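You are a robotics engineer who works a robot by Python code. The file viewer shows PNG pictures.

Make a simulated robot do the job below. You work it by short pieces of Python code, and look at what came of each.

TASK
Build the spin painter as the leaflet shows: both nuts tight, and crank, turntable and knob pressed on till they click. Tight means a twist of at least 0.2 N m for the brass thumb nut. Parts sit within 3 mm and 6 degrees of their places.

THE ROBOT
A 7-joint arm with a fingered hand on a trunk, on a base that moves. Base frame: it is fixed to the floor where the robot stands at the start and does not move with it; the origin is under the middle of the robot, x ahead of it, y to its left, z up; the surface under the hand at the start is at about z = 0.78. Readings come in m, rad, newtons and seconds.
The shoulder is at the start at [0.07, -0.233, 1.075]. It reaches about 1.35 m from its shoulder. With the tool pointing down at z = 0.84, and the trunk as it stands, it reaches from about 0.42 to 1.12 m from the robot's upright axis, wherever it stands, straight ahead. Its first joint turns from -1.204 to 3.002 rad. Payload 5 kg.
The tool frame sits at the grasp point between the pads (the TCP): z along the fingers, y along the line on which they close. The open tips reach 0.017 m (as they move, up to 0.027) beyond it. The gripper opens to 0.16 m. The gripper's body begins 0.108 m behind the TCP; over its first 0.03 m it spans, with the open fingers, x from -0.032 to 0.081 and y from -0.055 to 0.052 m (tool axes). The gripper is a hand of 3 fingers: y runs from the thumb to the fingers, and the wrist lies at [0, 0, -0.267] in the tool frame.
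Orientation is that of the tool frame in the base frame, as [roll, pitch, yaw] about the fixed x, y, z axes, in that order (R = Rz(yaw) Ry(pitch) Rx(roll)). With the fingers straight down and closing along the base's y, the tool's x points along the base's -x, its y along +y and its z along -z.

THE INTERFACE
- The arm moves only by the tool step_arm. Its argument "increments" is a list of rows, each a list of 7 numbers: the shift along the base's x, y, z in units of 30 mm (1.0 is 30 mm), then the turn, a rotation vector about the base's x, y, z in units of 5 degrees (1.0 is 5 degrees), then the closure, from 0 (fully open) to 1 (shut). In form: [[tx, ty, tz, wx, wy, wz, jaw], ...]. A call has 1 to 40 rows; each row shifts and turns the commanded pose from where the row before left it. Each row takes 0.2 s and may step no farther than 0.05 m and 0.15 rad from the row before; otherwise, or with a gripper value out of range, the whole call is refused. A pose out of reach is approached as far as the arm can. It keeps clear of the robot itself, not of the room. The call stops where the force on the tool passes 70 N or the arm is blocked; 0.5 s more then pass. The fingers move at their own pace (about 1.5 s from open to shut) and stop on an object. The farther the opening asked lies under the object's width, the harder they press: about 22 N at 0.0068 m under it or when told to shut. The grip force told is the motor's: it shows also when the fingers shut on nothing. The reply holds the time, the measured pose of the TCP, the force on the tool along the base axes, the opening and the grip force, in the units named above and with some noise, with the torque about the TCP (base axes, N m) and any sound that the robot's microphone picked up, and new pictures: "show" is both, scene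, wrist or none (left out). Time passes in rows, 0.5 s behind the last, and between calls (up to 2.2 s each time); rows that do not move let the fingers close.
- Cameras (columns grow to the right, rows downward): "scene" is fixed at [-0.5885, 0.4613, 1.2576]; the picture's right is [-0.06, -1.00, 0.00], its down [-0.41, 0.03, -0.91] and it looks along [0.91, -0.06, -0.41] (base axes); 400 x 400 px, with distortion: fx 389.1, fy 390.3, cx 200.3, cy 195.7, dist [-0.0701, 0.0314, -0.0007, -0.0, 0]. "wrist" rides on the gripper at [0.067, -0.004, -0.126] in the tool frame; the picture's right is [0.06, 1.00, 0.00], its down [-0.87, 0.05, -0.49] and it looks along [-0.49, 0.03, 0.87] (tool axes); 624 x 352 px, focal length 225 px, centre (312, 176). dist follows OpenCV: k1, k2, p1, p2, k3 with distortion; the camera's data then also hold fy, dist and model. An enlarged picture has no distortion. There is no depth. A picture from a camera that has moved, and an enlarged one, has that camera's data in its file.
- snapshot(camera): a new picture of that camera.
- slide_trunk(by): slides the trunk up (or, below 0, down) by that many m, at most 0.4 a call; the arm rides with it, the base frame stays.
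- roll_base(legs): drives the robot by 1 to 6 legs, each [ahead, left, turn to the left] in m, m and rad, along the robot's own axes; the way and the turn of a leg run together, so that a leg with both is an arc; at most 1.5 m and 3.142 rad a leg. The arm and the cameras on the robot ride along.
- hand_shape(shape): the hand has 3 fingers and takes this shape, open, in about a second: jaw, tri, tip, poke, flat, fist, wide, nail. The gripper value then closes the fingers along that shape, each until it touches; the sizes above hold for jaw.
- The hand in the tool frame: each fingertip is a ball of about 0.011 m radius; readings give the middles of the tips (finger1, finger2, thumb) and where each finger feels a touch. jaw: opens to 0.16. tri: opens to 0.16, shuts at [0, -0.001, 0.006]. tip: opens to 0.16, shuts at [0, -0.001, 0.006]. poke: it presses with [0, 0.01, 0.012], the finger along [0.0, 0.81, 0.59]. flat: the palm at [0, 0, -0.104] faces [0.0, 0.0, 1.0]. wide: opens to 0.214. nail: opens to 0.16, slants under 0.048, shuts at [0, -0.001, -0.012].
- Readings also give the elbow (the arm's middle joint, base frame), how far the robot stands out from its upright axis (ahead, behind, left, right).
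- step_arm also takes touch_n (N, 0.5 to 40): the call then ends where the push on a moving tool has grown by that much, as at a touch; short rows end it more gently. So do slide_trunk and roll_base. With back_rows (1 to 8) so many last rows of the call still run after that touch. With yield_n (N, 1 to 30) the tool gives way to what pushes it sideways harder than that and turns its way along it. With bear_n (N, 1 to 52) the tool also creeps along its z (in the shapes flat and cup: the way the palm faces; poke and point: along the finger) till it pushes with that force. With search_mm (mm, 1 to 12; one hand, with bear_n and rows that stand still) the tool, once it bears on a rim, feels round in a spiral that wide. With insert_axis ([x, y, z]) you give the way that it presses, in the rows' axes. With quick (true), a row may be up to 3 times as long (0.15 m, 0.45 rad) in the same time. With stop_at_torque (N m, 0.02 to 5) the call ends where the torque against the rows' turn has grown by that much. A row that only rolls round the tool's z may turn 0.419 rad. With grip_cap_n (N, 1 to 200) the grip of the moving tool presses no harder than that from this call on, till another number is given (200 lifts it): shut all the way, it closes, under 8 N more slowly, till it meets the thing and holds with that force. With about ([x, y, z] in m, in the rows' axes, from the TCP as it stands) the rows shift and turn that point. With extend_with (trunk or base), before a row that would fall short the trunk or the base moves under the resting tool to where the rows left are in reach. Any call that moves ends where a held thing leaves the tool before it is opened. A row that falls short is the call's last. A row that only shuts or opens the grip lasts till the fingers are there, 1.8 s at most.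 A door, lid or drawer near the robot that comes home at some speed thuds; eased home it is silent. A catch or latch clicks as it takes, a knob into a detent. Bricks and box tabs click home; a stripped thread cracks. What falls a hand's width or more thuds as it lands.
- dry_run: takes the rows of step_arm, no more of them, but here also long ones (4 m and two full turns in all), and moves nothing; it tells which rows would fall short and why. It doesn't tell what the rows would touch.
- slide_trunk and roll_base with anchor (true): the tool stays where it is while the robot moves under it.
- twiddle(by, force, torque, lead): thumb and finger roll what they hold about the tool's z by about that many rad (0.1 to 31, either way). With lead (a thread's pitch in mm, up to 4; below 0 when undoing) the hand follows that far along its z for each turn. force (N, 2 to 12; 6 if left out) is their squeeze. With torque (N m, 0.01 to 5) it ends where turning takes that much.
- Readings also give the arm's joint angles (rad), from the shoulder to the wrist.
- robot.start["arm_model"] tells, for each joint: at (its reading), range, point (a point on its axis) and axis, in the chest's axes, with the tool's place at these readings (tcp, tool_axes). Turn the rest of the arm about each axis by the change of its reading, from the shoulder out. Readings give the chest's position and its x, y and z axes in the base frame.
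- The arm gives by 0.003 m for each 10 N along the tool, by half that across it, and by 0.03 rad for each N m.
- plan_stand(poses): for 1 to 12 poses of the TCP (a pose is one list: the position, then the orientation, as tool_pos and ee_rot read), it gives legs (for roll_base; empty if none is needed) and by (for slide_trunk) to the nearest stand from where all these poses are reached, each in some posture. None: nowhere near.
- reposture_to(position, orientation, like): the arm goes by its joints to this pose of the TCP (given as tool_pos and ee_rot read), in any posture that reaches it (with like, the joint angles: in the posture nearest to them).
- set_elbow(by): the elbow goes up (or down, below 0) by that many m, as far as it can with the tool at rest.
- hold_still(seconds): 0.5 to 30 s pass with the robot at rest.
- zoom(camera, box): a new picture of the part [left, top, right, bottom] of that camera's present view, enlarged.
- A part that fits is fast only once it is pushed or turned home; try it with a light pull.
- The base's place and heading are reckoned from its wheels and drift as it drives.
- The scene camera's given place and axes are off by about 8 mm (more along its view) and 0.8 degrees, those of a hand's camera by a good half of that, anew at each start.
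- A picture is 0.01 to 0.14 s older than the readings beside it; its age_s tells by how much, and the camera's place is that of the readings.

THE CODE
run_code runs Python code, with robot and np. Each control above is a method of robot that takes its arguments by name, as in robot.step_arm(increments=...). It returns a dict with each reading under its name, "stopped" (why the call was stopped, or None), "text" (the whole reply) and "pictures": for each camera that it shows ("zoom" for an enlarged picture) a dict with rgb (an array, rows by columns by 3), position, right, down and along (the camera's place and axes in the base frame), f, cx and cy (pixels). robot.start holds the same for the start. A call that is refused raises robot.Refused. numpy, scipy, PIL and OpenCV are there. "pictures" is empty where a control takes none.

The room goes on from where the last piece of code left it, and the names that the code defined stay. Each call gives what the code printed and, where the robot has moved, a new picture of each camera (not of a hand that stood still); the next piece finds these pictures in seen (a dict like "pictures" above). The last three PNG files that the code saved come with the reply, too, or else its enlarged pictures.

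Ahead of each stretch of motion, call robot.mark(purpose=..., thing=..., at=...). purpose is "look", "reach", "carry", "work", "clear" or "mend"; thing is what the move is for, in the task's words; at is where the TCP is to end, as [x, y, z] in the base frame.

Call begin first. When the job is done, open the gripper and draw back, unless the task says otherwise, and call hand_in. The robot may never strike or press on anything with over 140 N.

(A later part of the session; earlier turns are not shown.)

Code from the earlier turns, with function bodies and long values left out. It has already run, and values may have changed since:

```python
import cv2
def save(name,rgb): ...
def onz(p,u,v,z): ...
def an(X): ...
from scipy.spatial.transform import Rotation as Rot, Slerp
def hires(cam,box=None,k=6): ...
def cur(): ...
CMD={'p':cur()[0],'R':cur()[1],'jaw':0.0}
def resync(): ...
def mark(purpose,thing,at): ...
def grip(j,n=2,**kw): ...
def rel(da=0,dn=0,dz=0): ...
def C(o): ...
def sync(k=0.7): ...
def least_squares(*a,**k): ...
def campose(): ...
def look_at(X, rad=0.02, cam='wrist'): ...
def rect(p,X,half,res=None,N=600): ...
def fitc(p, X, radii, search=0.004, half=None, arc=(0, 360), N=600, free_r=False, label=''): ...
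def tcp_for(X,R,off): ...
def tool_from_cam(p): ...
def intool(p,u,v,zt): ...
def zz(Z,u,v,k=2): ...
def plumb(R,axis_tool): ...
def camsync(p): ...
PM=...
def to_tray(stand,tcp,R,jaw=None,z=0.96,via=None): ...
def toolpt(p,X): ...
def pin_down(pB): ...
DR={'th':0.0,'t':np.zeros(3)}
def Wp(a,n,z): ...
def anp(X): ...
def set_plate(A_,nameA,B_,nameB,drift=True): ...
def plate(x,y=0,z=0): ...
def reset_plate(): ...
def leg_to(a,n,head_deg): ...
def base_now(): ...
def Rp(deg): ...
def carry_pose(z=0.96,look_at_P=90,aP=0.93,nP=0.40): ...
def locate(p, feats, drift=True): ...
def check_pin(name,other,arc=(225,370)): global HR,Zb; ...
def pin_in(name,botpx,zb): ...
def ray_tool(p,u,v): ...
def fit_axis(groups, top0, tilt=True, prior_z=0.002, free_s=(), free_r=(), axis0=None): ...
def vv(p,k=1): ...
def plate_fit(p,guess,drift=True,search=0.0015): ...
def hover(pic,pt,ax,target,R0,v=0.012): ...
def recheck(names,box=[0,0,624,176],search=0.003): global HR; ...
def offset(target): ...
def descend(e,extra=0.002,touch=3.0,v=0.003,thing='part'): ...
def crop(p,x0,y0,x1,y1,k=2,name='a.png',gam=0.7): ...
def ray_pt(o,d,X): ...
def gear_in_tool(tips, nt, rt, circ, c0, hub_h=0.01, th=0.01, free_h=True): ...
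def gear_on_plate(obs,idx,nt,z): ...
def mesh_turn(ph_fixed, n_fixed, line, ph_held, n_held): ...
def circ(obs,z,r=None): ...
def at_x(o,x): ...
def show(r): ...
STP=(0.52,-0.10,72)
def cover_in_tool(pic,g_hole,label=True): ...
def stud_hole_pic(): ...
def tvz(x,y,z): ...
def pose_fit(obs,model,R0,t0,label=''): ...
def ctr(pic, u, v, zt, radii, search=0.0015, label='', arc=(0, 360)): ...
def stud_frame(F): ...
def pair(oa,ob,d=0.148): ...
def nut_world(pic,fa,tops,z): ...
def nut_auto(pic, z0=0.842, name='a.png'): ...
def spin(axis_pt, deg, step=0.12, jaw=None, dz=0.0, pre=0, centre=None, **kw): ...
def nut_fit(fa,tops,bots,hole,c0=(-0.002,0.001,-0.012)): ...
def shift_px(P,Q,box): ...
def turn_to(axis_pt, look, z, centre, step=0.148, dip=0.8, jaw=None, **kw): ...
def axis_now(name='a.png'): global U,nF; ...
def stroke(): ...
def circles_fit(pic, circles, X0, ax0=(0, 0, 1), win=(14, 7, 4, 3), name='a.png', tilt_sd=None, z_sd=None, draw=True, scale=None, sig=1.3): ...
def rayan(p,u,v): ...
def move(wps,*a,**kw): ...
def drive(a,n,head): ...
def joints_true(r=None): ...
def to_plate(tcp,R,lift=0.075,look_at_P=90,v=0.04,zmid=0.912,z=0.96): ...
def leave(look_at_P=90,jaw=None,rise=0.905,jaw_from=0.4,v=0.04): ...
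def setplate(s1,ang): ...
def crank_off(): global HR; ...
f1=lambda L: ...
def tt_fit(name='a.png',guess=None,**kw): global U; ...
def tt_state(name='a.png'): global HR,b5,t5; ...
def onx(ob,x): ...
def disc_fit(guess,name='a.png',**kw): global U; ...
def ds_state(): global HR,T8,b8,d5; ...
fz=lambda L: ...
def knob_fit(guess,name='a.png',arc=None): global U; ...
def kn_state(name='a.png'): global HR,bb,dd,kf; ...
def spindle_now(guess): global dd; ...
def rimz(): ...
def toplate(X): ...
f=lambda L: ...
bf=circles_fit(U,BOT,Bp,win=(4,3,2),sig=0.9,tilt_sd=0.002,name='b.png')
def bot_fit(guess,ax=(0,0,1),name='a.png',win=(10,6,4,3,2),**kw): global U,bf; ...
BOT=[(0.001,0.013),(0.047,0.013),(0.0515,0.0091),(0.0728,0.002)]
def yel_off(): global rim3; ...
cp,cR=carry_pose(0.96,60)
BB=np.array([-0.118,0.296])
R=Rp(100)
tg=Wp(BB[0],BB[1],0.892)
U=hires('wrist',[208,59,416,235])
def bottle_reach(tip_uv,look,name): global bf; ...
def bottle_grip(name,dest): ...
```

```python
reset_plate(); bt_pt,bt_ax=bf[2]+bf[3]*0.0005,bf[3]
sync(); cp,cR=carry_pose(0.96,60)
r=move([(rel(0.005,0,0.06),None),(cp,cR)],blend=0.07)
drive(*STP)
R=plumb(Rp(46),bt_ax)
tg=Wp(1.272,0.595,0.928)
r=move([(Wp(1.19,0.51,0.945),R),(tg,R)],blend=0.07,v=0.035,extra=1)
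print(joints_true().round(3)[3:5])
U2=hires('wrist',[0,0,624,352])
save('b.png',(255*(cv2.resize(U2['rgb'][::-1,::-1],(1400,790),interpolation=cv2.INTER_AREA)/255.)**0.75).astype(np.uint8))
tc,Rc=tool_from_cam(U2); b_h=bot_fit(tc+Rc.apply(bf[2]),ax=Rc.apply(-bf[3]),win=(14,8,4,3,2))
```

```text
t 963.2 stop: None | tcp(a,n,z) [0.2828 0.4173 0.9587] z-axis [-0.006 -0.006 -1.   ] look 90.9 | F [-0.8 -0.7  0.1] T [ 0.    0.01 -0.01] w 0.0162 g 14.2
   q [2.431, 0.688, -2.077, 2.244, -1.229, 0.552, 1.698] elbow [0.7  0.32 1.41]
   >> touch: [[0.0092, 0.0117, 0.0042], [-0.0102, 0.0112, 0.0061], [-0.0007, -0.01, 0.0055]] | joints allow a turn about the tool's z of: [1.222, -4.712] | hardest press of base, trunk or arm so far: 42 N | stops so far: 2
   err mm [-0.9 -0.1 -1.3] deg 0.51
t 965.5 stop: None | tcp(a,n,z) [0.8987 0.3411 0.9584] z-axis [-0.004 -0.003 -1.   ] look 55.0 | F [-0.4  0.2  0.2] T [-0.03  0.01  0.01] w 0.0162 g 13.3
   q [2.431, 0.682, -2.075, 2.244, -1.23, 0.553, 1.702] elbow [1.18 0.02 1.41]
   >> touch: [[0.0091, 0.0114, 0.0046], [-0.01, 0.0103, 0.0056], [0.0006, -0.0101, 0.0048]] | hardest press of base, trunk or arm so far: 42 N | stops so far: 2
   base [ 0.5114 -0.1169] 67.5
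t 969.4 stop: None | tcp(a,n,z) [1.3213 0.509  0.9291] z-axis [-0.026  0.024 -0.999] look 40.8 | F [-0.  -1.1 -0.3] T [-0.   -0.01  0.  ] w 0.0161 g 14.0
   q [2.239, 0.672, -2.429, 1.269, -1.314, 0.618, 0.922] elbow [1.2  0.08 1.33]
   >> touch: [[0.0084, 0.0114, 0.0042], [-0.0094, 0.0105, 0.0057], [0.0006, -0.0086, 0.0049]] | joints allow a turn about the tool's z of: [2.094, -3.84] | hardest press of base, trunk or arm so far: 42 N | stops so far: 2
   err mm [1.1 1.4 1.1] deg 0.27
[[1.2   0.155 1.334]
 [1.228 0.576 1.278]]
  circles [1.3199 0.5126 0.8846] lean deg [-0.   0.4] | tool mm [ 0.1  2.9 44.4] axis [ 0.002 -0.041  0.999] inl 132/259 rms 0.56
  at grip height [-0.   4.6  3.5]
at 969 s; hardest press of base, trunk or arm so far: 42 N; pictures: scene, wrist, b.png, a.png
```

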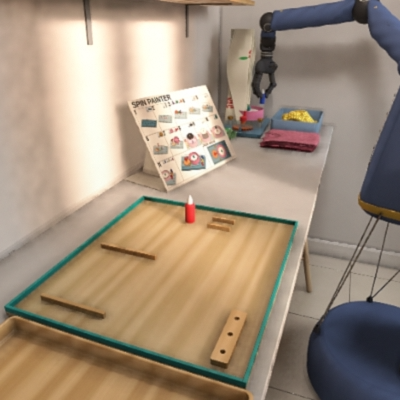

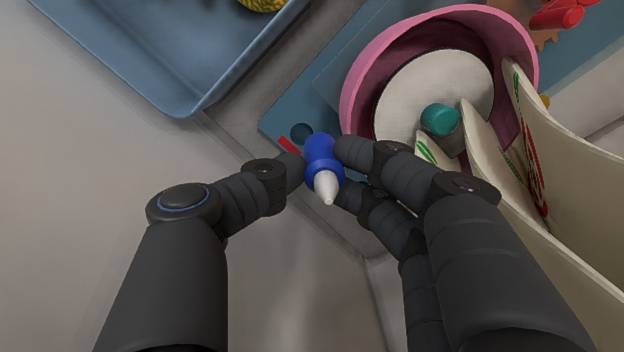

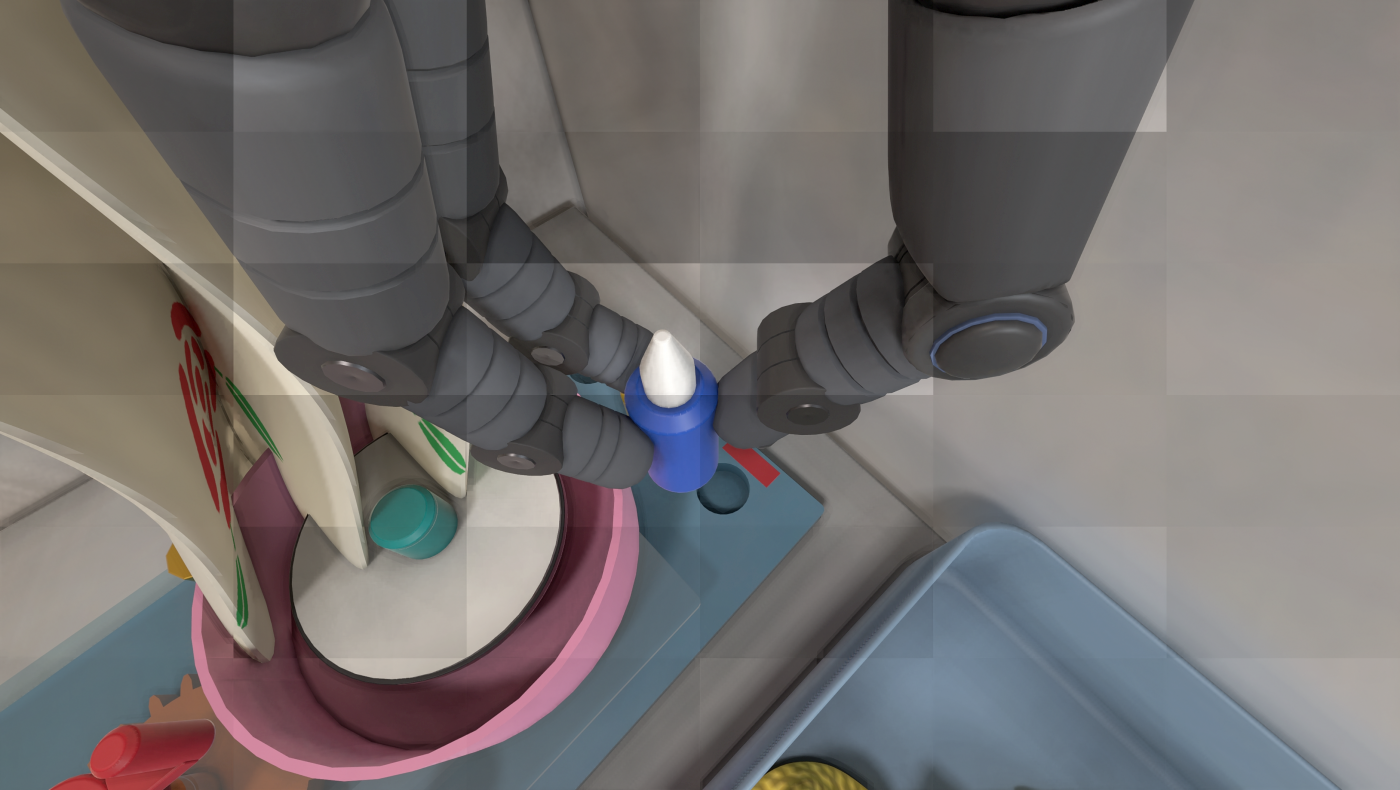

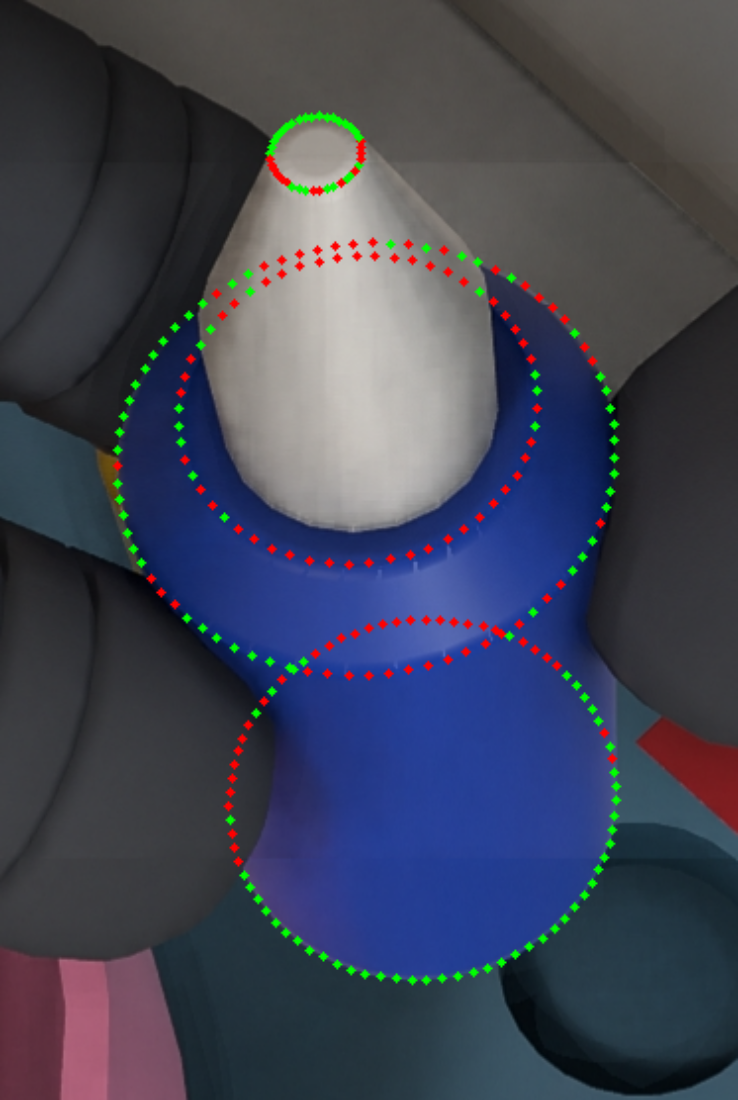

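```python
import inspect
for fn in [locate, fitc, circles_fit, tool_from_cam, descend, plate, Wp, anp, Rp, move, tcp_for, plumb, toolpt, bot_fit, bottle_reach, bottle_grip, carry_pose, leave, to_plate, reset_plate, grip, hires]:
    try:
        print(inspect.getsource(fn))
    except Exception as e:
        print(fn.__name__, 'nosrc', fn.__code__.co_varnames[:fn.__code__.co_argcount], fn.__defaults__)
print(PM)
save(U2['rgb'],'U2')
```

```text
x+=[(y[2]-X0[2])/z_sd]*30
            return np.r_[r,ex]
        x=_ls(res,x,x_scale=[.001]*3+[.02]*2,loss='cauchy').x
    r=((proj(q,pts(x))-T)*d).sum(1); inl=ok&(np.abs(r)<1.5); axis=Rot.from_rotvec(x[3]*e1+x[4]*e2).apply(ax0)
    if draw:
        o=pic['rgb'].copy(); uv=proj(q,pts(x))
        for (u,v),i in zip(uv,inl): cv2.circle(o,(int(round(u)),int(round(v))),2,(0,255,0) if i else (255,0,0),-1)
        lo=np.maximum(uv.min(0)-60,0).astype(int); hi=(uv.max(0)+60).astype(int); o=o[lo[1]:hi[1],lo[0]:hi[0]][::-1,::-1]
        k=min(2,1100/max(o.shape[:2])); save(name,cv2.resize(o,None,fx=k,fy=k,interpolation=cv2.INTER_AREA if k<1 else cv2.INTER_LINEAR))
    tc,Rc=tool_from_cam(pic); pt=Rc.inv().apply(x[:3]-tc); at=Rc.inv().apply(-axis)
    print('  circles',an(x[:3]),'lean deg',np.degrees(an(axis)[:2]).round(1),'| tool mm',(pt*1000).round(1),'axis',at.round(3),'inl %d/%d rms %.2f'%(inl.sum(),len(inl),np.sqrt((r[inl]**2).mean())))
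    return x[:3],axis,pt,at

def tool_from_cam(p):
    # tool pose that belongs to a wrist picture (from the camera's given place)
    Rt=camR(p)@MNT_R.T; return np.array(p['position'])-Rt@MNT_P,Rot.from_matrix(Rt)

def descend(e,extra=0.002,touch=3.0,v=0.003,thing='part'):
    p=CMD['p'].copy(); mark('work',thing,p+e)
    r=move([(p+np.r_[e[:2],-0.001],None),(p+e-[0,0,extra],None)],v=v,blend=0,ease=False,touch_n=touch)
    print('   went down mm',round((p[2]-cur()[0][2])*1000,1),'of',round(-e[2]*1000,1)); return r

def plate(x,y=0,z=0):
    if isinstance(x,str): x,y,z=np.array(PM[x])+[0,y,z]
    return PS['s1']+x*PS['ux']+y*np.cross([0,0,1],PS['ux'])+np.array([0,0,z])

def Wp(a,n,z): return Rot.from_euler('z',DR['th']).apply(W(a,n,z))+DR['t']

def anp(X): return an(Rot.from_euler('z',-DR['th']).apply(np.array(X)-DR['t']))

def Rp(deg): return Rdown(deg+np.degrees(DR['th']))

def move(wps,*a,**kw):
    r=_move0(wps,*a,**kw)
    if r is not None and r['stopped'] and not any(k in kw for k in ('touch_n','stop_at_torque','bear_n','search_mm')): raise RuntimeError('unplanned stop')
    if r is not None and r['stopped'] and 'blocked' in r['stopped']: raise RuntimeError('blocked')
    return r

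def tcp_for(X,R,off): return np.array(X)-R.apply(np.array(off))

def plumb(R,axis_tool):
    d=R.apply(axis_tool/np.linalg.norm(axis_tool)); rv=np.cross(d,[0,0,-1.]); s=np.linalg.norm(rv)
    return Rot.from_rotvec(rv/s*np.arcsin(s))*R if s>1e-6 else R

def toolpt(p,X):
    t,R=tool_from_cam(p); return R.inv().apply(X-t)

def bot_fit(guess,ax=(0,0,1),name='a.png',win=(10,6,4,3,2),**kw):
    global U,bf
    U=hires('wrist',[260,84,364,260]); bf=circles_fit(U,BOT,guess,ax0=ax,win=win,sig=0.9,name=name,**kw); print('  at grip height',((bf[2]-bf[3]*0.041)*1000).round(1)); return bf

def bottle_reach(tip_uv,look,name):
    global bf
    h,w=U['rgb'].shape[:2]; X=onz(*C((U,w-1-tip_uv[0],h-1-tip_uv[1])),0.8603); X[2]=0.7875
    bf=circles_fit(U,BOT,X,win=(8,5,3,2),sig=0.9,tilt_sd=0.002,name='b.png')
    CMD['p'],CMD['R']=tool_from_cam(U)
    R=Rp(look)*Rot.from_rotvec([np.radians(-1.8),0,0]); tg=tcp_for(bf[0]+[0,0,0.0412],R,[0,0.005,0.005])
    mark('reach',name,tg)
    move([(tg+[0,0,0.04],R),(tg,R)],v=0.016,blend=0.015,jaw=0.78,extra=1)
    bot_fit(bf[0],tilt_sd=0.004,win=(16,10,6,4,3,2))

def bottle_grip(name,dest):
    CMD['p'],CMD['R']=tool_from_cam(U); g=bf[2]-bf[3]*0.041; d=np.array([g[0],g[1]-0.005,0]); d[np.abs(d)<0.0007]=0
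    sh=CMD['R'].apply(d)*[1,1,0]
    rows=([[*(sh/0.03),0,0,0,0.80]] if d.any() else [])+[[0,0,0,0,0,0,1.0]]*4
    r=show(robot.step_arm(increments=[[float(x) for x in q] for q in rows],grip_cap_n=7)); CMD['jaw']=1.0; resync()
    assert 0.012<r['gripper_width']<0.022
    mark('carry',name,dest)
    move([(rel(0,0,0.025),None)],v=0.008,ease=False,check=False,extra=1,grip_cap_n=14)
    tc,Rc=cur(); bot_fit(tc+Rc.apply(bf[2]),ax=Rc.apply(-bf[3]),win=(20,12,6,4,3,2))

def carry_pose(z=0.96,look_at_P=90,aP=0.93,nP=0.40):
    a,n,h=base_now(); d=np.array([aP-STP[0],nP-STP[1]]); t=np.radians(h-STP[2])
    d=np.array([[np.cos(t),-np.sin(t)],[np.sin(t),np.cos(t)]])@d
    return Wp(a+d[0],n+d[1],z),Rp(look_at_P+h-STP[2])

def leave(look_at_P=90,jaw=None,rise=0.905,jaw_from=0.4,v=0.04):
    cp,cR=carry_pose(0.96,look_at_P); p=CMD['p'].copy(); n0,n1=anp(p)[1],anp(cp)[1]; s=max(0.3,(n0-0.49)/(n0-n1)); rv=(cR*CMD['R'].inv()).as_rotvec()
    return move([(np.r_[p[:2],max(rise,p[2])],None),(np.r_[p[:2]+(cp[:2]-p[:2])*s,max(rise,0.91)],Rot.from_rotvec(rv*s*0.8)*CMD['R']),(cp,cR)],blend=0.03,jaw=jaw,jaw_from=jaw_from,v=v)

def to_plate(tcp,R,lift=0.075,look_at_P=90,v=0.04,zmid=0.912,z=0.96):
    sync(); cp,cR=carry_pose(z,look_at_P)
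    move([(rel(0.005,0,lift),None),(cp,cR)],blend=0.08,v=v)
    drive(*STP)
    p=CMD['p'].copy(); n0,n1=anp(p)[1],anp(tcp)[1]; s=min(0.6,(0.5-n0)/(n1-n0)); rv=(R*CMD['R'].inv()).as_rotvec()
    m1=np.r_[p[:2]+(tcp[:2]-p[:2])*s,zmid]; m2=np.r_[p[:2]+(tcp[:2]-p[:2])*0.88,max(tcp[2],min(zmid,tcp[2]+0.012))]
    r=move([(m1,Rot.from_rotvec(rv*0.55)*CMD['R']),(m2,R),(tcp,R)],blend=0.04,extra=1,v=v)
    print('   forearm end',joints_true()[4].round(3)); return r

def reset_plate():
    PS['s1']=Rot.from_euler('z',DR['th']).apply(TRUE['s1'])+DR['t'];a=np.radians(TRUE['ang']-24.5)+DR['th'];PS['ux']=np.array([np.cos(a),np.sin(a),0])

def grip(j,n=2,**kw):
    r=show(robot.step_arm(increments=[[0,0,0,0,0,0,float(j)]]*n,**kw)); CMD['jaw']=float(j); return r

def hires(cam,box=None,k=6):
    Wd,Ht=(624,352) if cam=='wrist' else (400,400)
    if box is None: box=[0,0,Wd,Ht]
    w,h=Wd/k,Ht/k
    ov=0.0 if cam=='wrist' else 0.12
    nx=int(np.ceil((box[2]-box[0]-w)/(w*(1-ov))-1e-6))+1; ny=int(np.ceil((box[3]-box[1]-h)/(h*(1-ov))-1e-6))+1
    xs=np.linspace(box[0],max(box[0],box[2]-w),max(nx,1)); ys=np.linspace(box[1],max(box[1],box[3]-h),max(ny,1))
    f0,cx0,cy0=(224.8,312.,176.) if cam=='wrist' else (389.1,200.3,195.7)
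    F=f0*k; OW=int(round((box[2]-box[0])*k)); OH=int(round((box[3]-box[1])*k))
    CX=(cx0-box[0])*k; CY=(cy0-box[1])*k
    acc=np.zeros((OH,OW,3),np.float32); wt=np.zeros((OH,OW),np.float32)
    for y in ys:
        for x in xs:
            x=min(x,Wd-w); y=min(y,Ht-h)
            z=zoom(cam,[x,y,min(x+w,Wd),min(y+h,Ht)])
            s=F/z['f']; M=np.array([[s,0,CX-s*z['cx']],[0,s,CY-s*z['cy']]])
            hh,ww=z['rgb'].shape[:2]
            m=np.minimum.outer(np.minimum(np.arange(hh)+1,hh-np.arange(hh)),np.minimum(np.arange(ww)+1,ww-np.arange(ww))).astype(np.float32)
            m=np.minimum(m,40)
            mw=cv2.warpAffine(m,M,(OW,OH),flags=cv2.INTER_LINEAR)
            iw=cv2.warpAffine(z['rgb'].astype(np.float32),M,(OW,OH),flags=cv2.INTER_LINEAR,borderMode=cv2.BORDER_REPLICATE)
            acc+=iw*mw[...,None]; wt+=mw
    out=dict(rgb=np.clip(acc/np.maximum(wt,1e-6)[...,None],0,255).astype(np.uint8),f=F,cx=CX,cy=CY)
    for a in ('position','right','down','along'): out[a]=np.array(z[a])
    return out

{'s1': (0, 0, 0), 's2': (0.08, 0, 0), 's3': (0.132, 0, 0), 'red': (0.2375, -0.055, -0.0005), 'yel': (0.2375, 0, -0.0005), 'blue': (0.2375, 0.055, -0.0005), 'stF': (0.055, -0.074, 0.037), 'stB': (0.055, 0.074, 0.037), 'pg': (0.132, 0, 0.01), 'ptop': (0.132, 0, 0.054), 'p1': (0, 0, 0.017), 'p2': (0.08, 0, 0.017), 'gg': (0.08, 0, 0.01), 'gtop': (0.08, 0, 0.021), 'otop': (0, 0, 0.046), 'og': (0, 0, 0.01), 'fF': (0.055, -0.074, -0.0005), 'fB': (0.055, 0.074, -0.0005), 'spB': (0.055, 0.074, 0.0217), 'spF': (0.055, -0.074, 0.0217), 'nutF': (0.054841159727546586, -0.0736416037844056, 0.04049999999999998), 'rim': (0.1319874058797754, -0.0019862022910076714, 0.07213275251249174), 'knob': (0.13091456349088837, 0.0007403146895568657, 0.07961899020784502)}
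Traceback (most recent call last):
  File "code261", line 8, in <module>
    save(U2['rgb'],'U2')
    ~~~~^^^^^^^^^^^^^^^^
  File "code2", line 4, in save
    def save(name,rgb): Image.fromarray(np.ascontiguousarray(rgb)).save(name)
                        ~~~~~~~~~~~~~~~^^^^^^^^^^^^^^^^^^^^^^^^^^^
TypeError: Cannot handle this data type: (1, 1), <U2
at 969 s; hardest press of base, trunk or arm so far: 42 N; pictures: none, as the robot has not moved
```

```python
save('U2.png',cv2.resize(U2['rgb'],None,fx=1/3,fy=1/3,interpolation=cv2.INTER_AREA)[::-1,::-1])
```

```text
at 969 s; hardest press of base, trunk or arm so far: 42 N; pictures: U2.png
```

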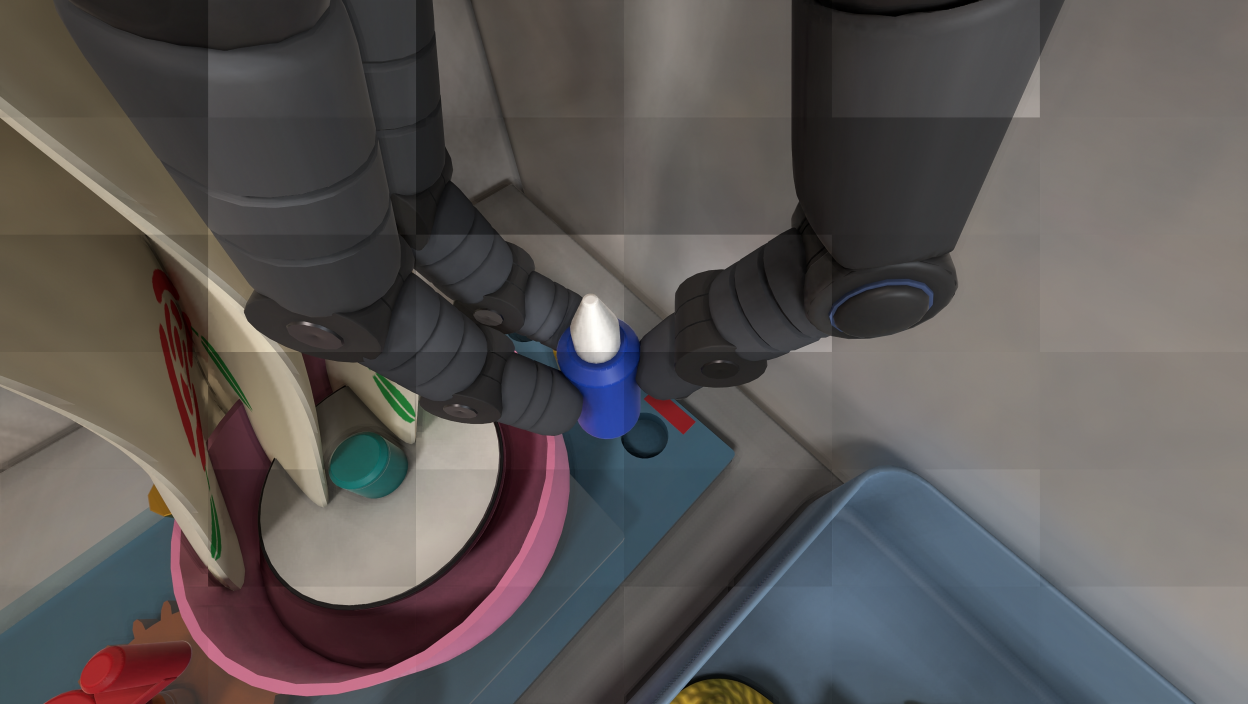

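```python
F={}
old={k:plate(k) for k in ('red','rim','knob','blue')}
F['red'],o=fitc(U2,plate('red'),[0.0138],0.008,label='red'); save('a.png',o)
sh=F['red']-old['red']
rr=circles_fit(U2,[(0,0.0745)],plate('rim')+sh,win=(14,7,4,3),tilt_sd=0.002,z_sd=0.001,name='b.png')
F['rim']=rr[0]
print({k:(an(F[k]-old[k])*1000).round(1) for k in F})
print(DR, anp(tool_from_cam(U2)[0]), anp(cur()[0]))
```

```text
fit red [1.3442 0.5139 0.8   ] off mm [-2.8  7.5] score 0.76 r x1.000
  circles [1.2384 0.5677 0.8732] lean deg [-0. -0.] | tool mm [25.5 97.4 59.2] axis [-0.003 -0.034  0.999] inl 96/200 rms 0.66
{'red': array([-2.8,  7.5,  0. ]), 'rim': array([-4.1,  6.2,  0.6])}
{'th': np.float64(-0.08799466558382874), 't': array([0.0118, 0.0239, 0.    ])} [1.2745 0.5971 0.9289] [1.2729 0.5965 0.9291]
at 969 s; hardest press of base, trunk or arm so far: 42 N; pictures: a.png, b.png
```

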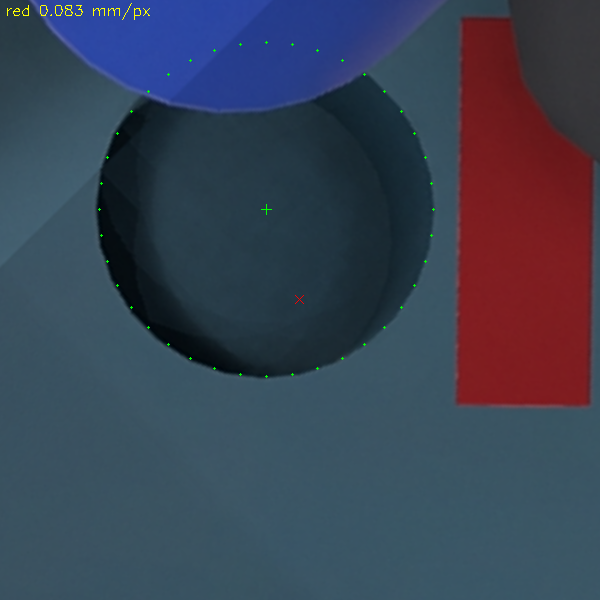

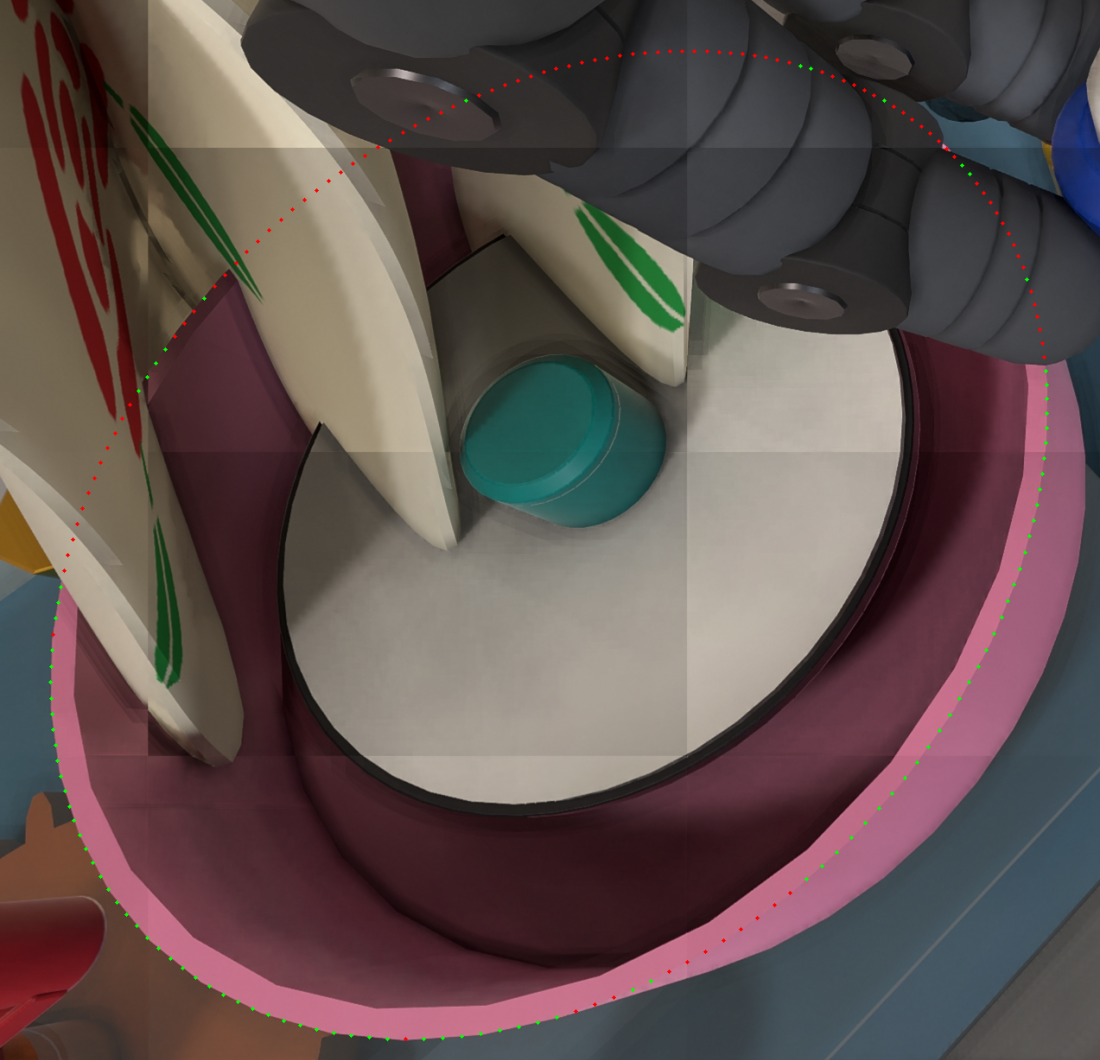

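```python
locate(U2,F)
CMD['p'],CMD['R']=tool_from_cam(U2)
print(DR, anp(CMD['p']))
Rb=plumb(Rp(46),bf[3])
tg=tcp_for(plate('blue',0,0.004),Rb,bf[2])
print('target true',anp(tg),'hole true',anp(plate('blue')), 'lean', np.degrees((Rb*Rp(46).inv()).as_rotvec()))
hov=tg.copy(); hov[2]=0.922
move([(hov,Rb),(tg,Rb)],v=0.02,check='only')
print(joints_true())
save('a.png',o)
```

```text
plate s1 [1.1066 0.5701 0.8018] angle -0.34 res mm [0.01 0.01]
{'th': np.float64(-0.07395159825333292), 't': array([0.0104, 0.0117, 0.    ])} [1.2782 0.5905 0.9289]
target true [1.2946 0.7027 0.8496] hole true [1.2912 0.706  0.8013] lean [ 2.266   0.6071 -0.    ]
DRY: 11 every row is in reach
fingertips at the last pose, as now bent (base frame): [[1.462, 0.018, 0.845], [1.491, 0.025, 0.845], [1.487, -0.013, 0.845]]
[[ 0.6807 -0.0732  1.0774]
 [ 0.7641 -0.101   1.077 ]
 [ 0.8968 -0.0361  1.1579]
 [ 1.1974  0.1497  1.3341]
 [ 1.2315  0.5705  1.278 ]
 [ 1.2835  0.58    1.2   ]
 [ 1.282   0.5814  1.1451]
 [ 1.2763  0.5869  0.9335]]
at 969 s; hardest press of base, trunk or arm so far: 42 N; pictures: scene, wrist, a.png
```

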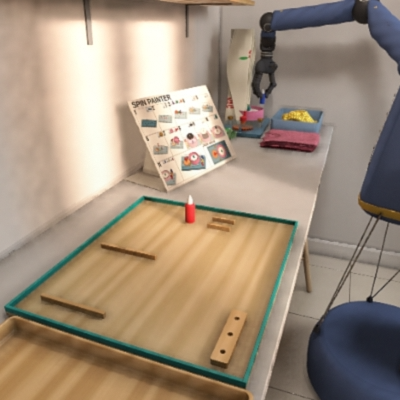

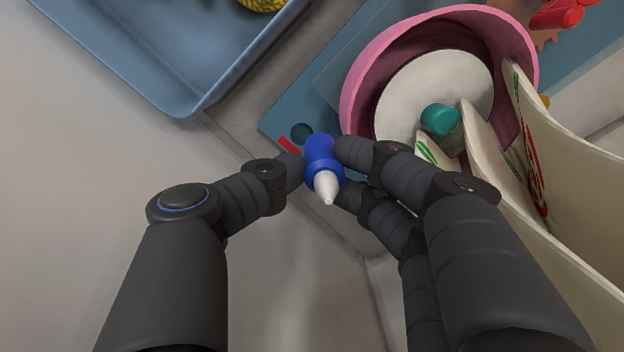

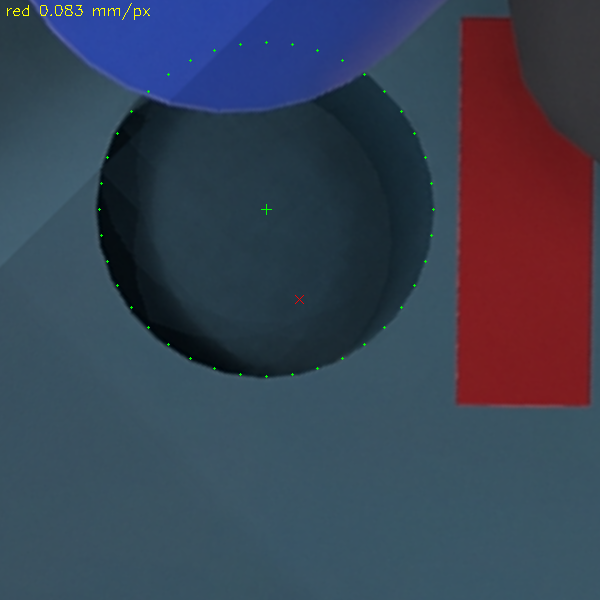

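```python
mark('carry','blue bottle',plate('blue',0,0.033))
h2=tg.copy(); h2[2]=0.895
r=move([(hov,Rb),(h2,Rb)],v=0.02,blend=0.015,extra=1,touch_n=5)
U=hires('wrist',[156,29,468,293]); save('a.png',cv2.resize(U['rgb'],None,fx=0.6,fy=0.6,interpolation=cv2.INTER_AREA)[::-1,::-1])
print(anp(tool_from_cam(U)[0]),anp(cur()[0]))
```

```text
t 976.0 stop: None | tcp(a,n,z) [1.3462 0.6186 0.8965] z-axis [-0.031  0.037 -0.999] look 42.0 | F [-0.2  0.   0.1] T [ 0.    0.02 -0.05] w 0.0158 g 14.1
   q [2.042, 0.454, -2.482, 0.85, -1.279, 0.791, 0.771] elbow [1.14 0.21 1.29]
   >> touch: [[0.0088, 0.0111, 0.0046], [-0.0102, 0.0109, 0.0058], [0.0004, -0.0092, 0.0049]] | joints allow a turn about the tool's z of: [2.269, -3.84] | hardest press of base, trunk or arm so far: 42 N | stops so far: 2
   err mm [-1.4 -1.5  1.5] deg 0.48
[1.2948 0.7044 0.8959] [1.2933 0.7012 0.8965]
at 976 s; hardest press of base, trunk or arm so far: 42 N; pictures: scene, wrist, a.png
```

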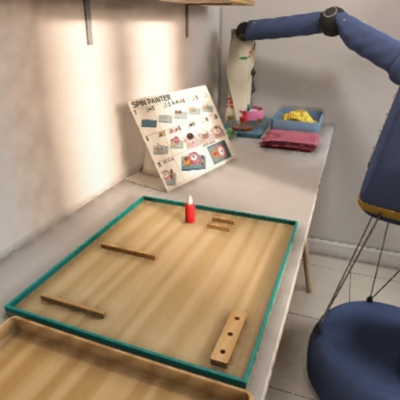

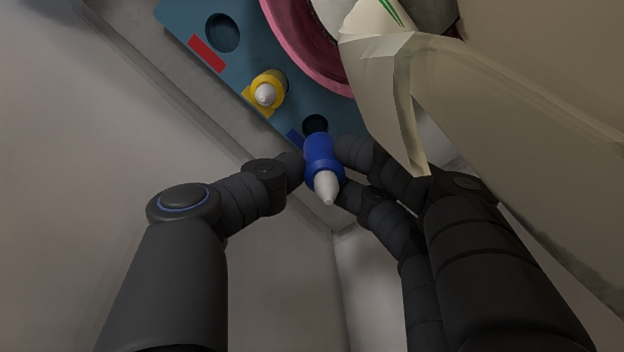

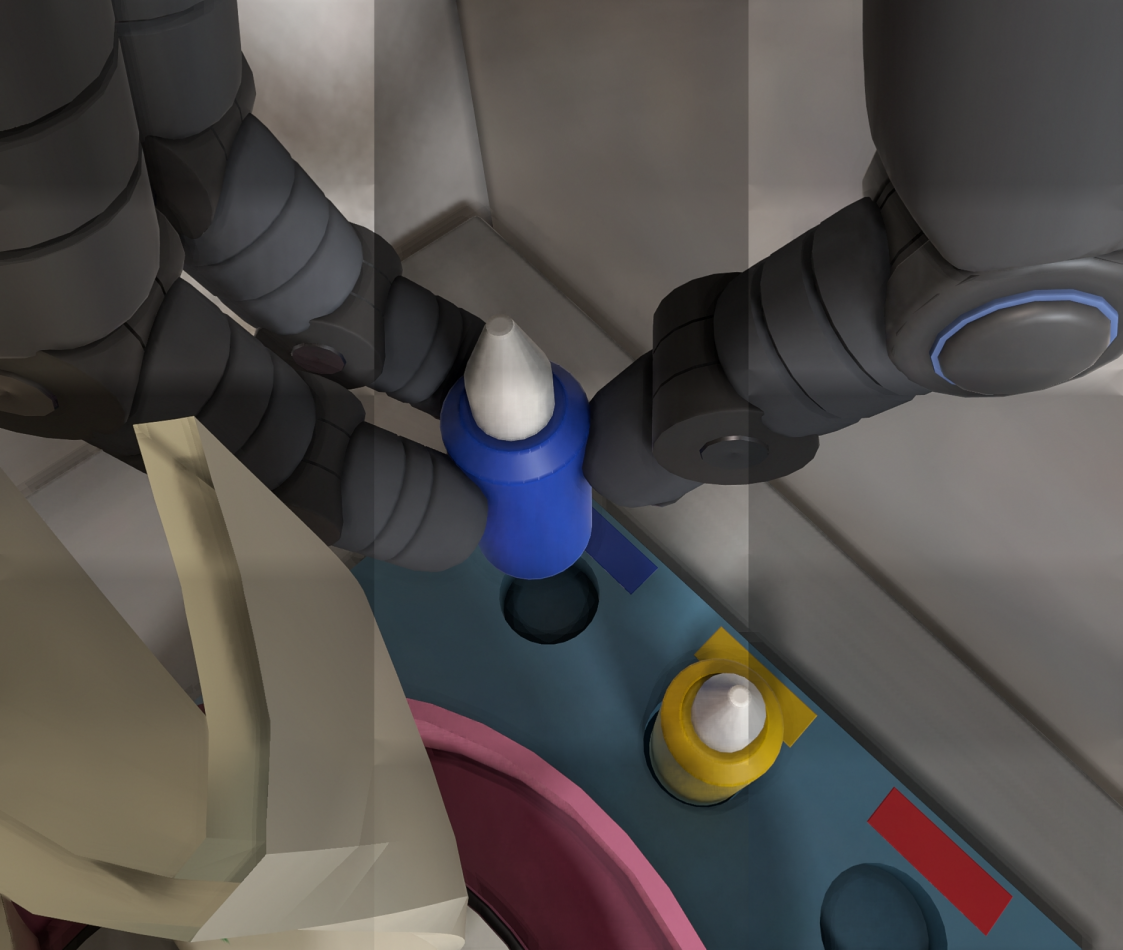

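```python
U3=hires('wrist',[156,0,416,235])
F={}
F['blue'],o1=fitc(U3,plate('blue'),[0.0138],0.005,label='blue')
F['red'],o2=fitc(U3,plate('red'),[0.0138],0.005,label='red')
save('b.png',np.hstack([o1,o2]))
locate(U3,F)
tc,Rc=tool_from_cam(U3)
bf=circles_fit(U3,BOT,tc+Rc.apply(bf[2]),ax0=Rc.apply(-bf[3]),win=(10,6,4,3,2),sig=0.9,name='a.png')
print('foot->hole mm',(an(plate('blue')-bf[0])*1000).round(1))
```

```text
fit blue [1.3452 0.6249 0.8013] off mm [0.8 1.3] score 0.69 r x1.000
  fit red [1.3437 0.5157 0.8013] off mm [-0.1  2. ] score 0.93 r x1.000
  plate s1 [1.1073 0.5736 0.8003] angle -0.80 res mm [0. 0.]
  circles [1.3445 0.6251 0.8516] lean deg [0.3 0.2] | tool mm [ 0.5  2.6 44.5] axis [ 0.008 -0.048  0.999] inl 143/259 rms 0.68
foot->hole mm [  1.    0.2 -51.8]
at 976 s; hardest press of base, trunk or arm so far: 42 N; pictures: b.png, a.png
```

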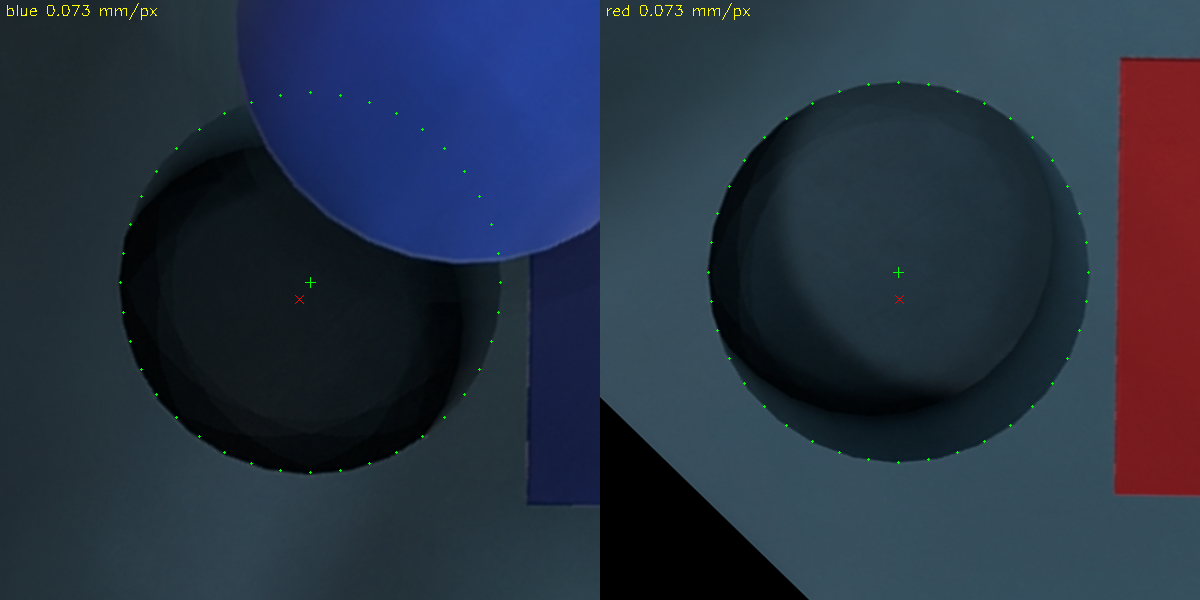

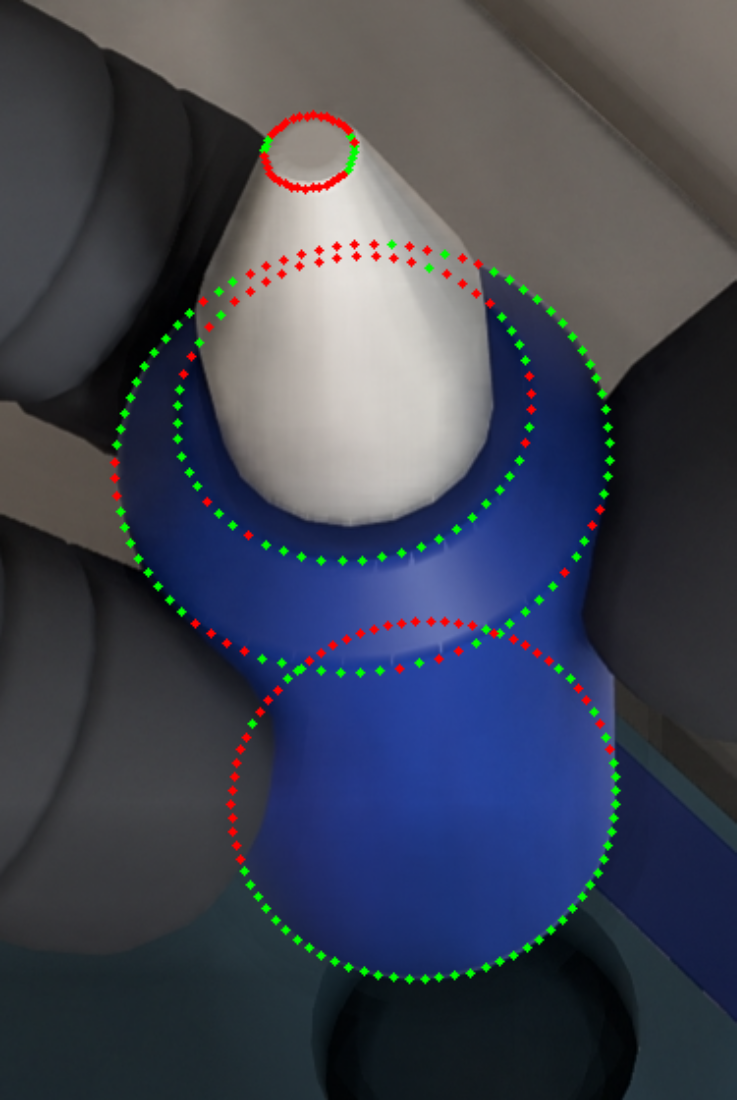

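```python
e=plate('blue',0,0.004)-bf[0]
p=CMD['p'].copy()
r=move([(p+np.r_[e[:2],-0.015],None),(p+e,None)],v=0.01,blend=0.005,extra=1,touch_n=3)
U3=hires('wrist',[156,0,416,235])
F={}
F['red'],o2=fitc(U3,plate('red'),[0.0138],0.005,label='red')
F['blue'],o1=fitc(U3,plate('blue'),[0.0138],0.002,label='blue',arc=(150,300))
save('b.png',np.hstack([o1,o2]))
tc,Rc=tool_from_cam(U3)
bf=circles_fit(U3,BOT,tc+Rc.apply(bf[2]),ax0=Rc.apply(-bf[3]),win=(10,6,4,3,2),sig=0.9,name='a.png')
print('foot->hole mm',(an(plate('blue')-bf[0])*1000).round(1))
save('c.png',cv2.resize(U3['rgb'],None,fx=0.7,fy=0.7,interpolation=cv2.INTER_AREA)[::-1,::-1])
```

```text
t 978.5 stop: None | tcp(a,n,z) [1.3477 0.6191 0.8482] z-axis [-0.031  0.037 -0.999] look 42.0 | F [ 0.  -0.1 -0.6] T [-0.03 -0.    0.  ] w 0.0158 g 14.1
   q [1.993, 0.485, -2.438, 0.883, -1.237, 0.724, 0.808] elbow [1.16 0.2  1.26]
   >> touch: [[0.009, 0.0112, 0.0054], [-0.0095, 0.0106, 0.006], [0.0003, -0.0096, 0.0051]] | joints allow a turn about the tool's z of: [2.269, -3.84] | hardest press of base, trunk or arm so far: 42 N | stops so far: 2
   err mm [-0.9 -1.2  1. ] deg 0.48
  fit red [1.3426 0.5139 0.7998] off mm [-1.4 -1.4] score 0.90 r x1.000
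  fit blue [1.3461 0.6249 0.7998] off mm [ 0.6 -0.5] score 0.90 r x1.000
  circles [1.3447 0.623  0.8026] lean deg [0.6 0.3] | tool mm [ 0.6  2.6 44.4] axis [ 0.014 -0.047  0.999] inl 131/259 rms 0.56
foot->hole mm [ 0.8  2.3 -2.7]
at 979 s; hardest press of base, trunk or arm so far: 42 N; pictures: scene, wrist, b.png, a.png, c.png
```

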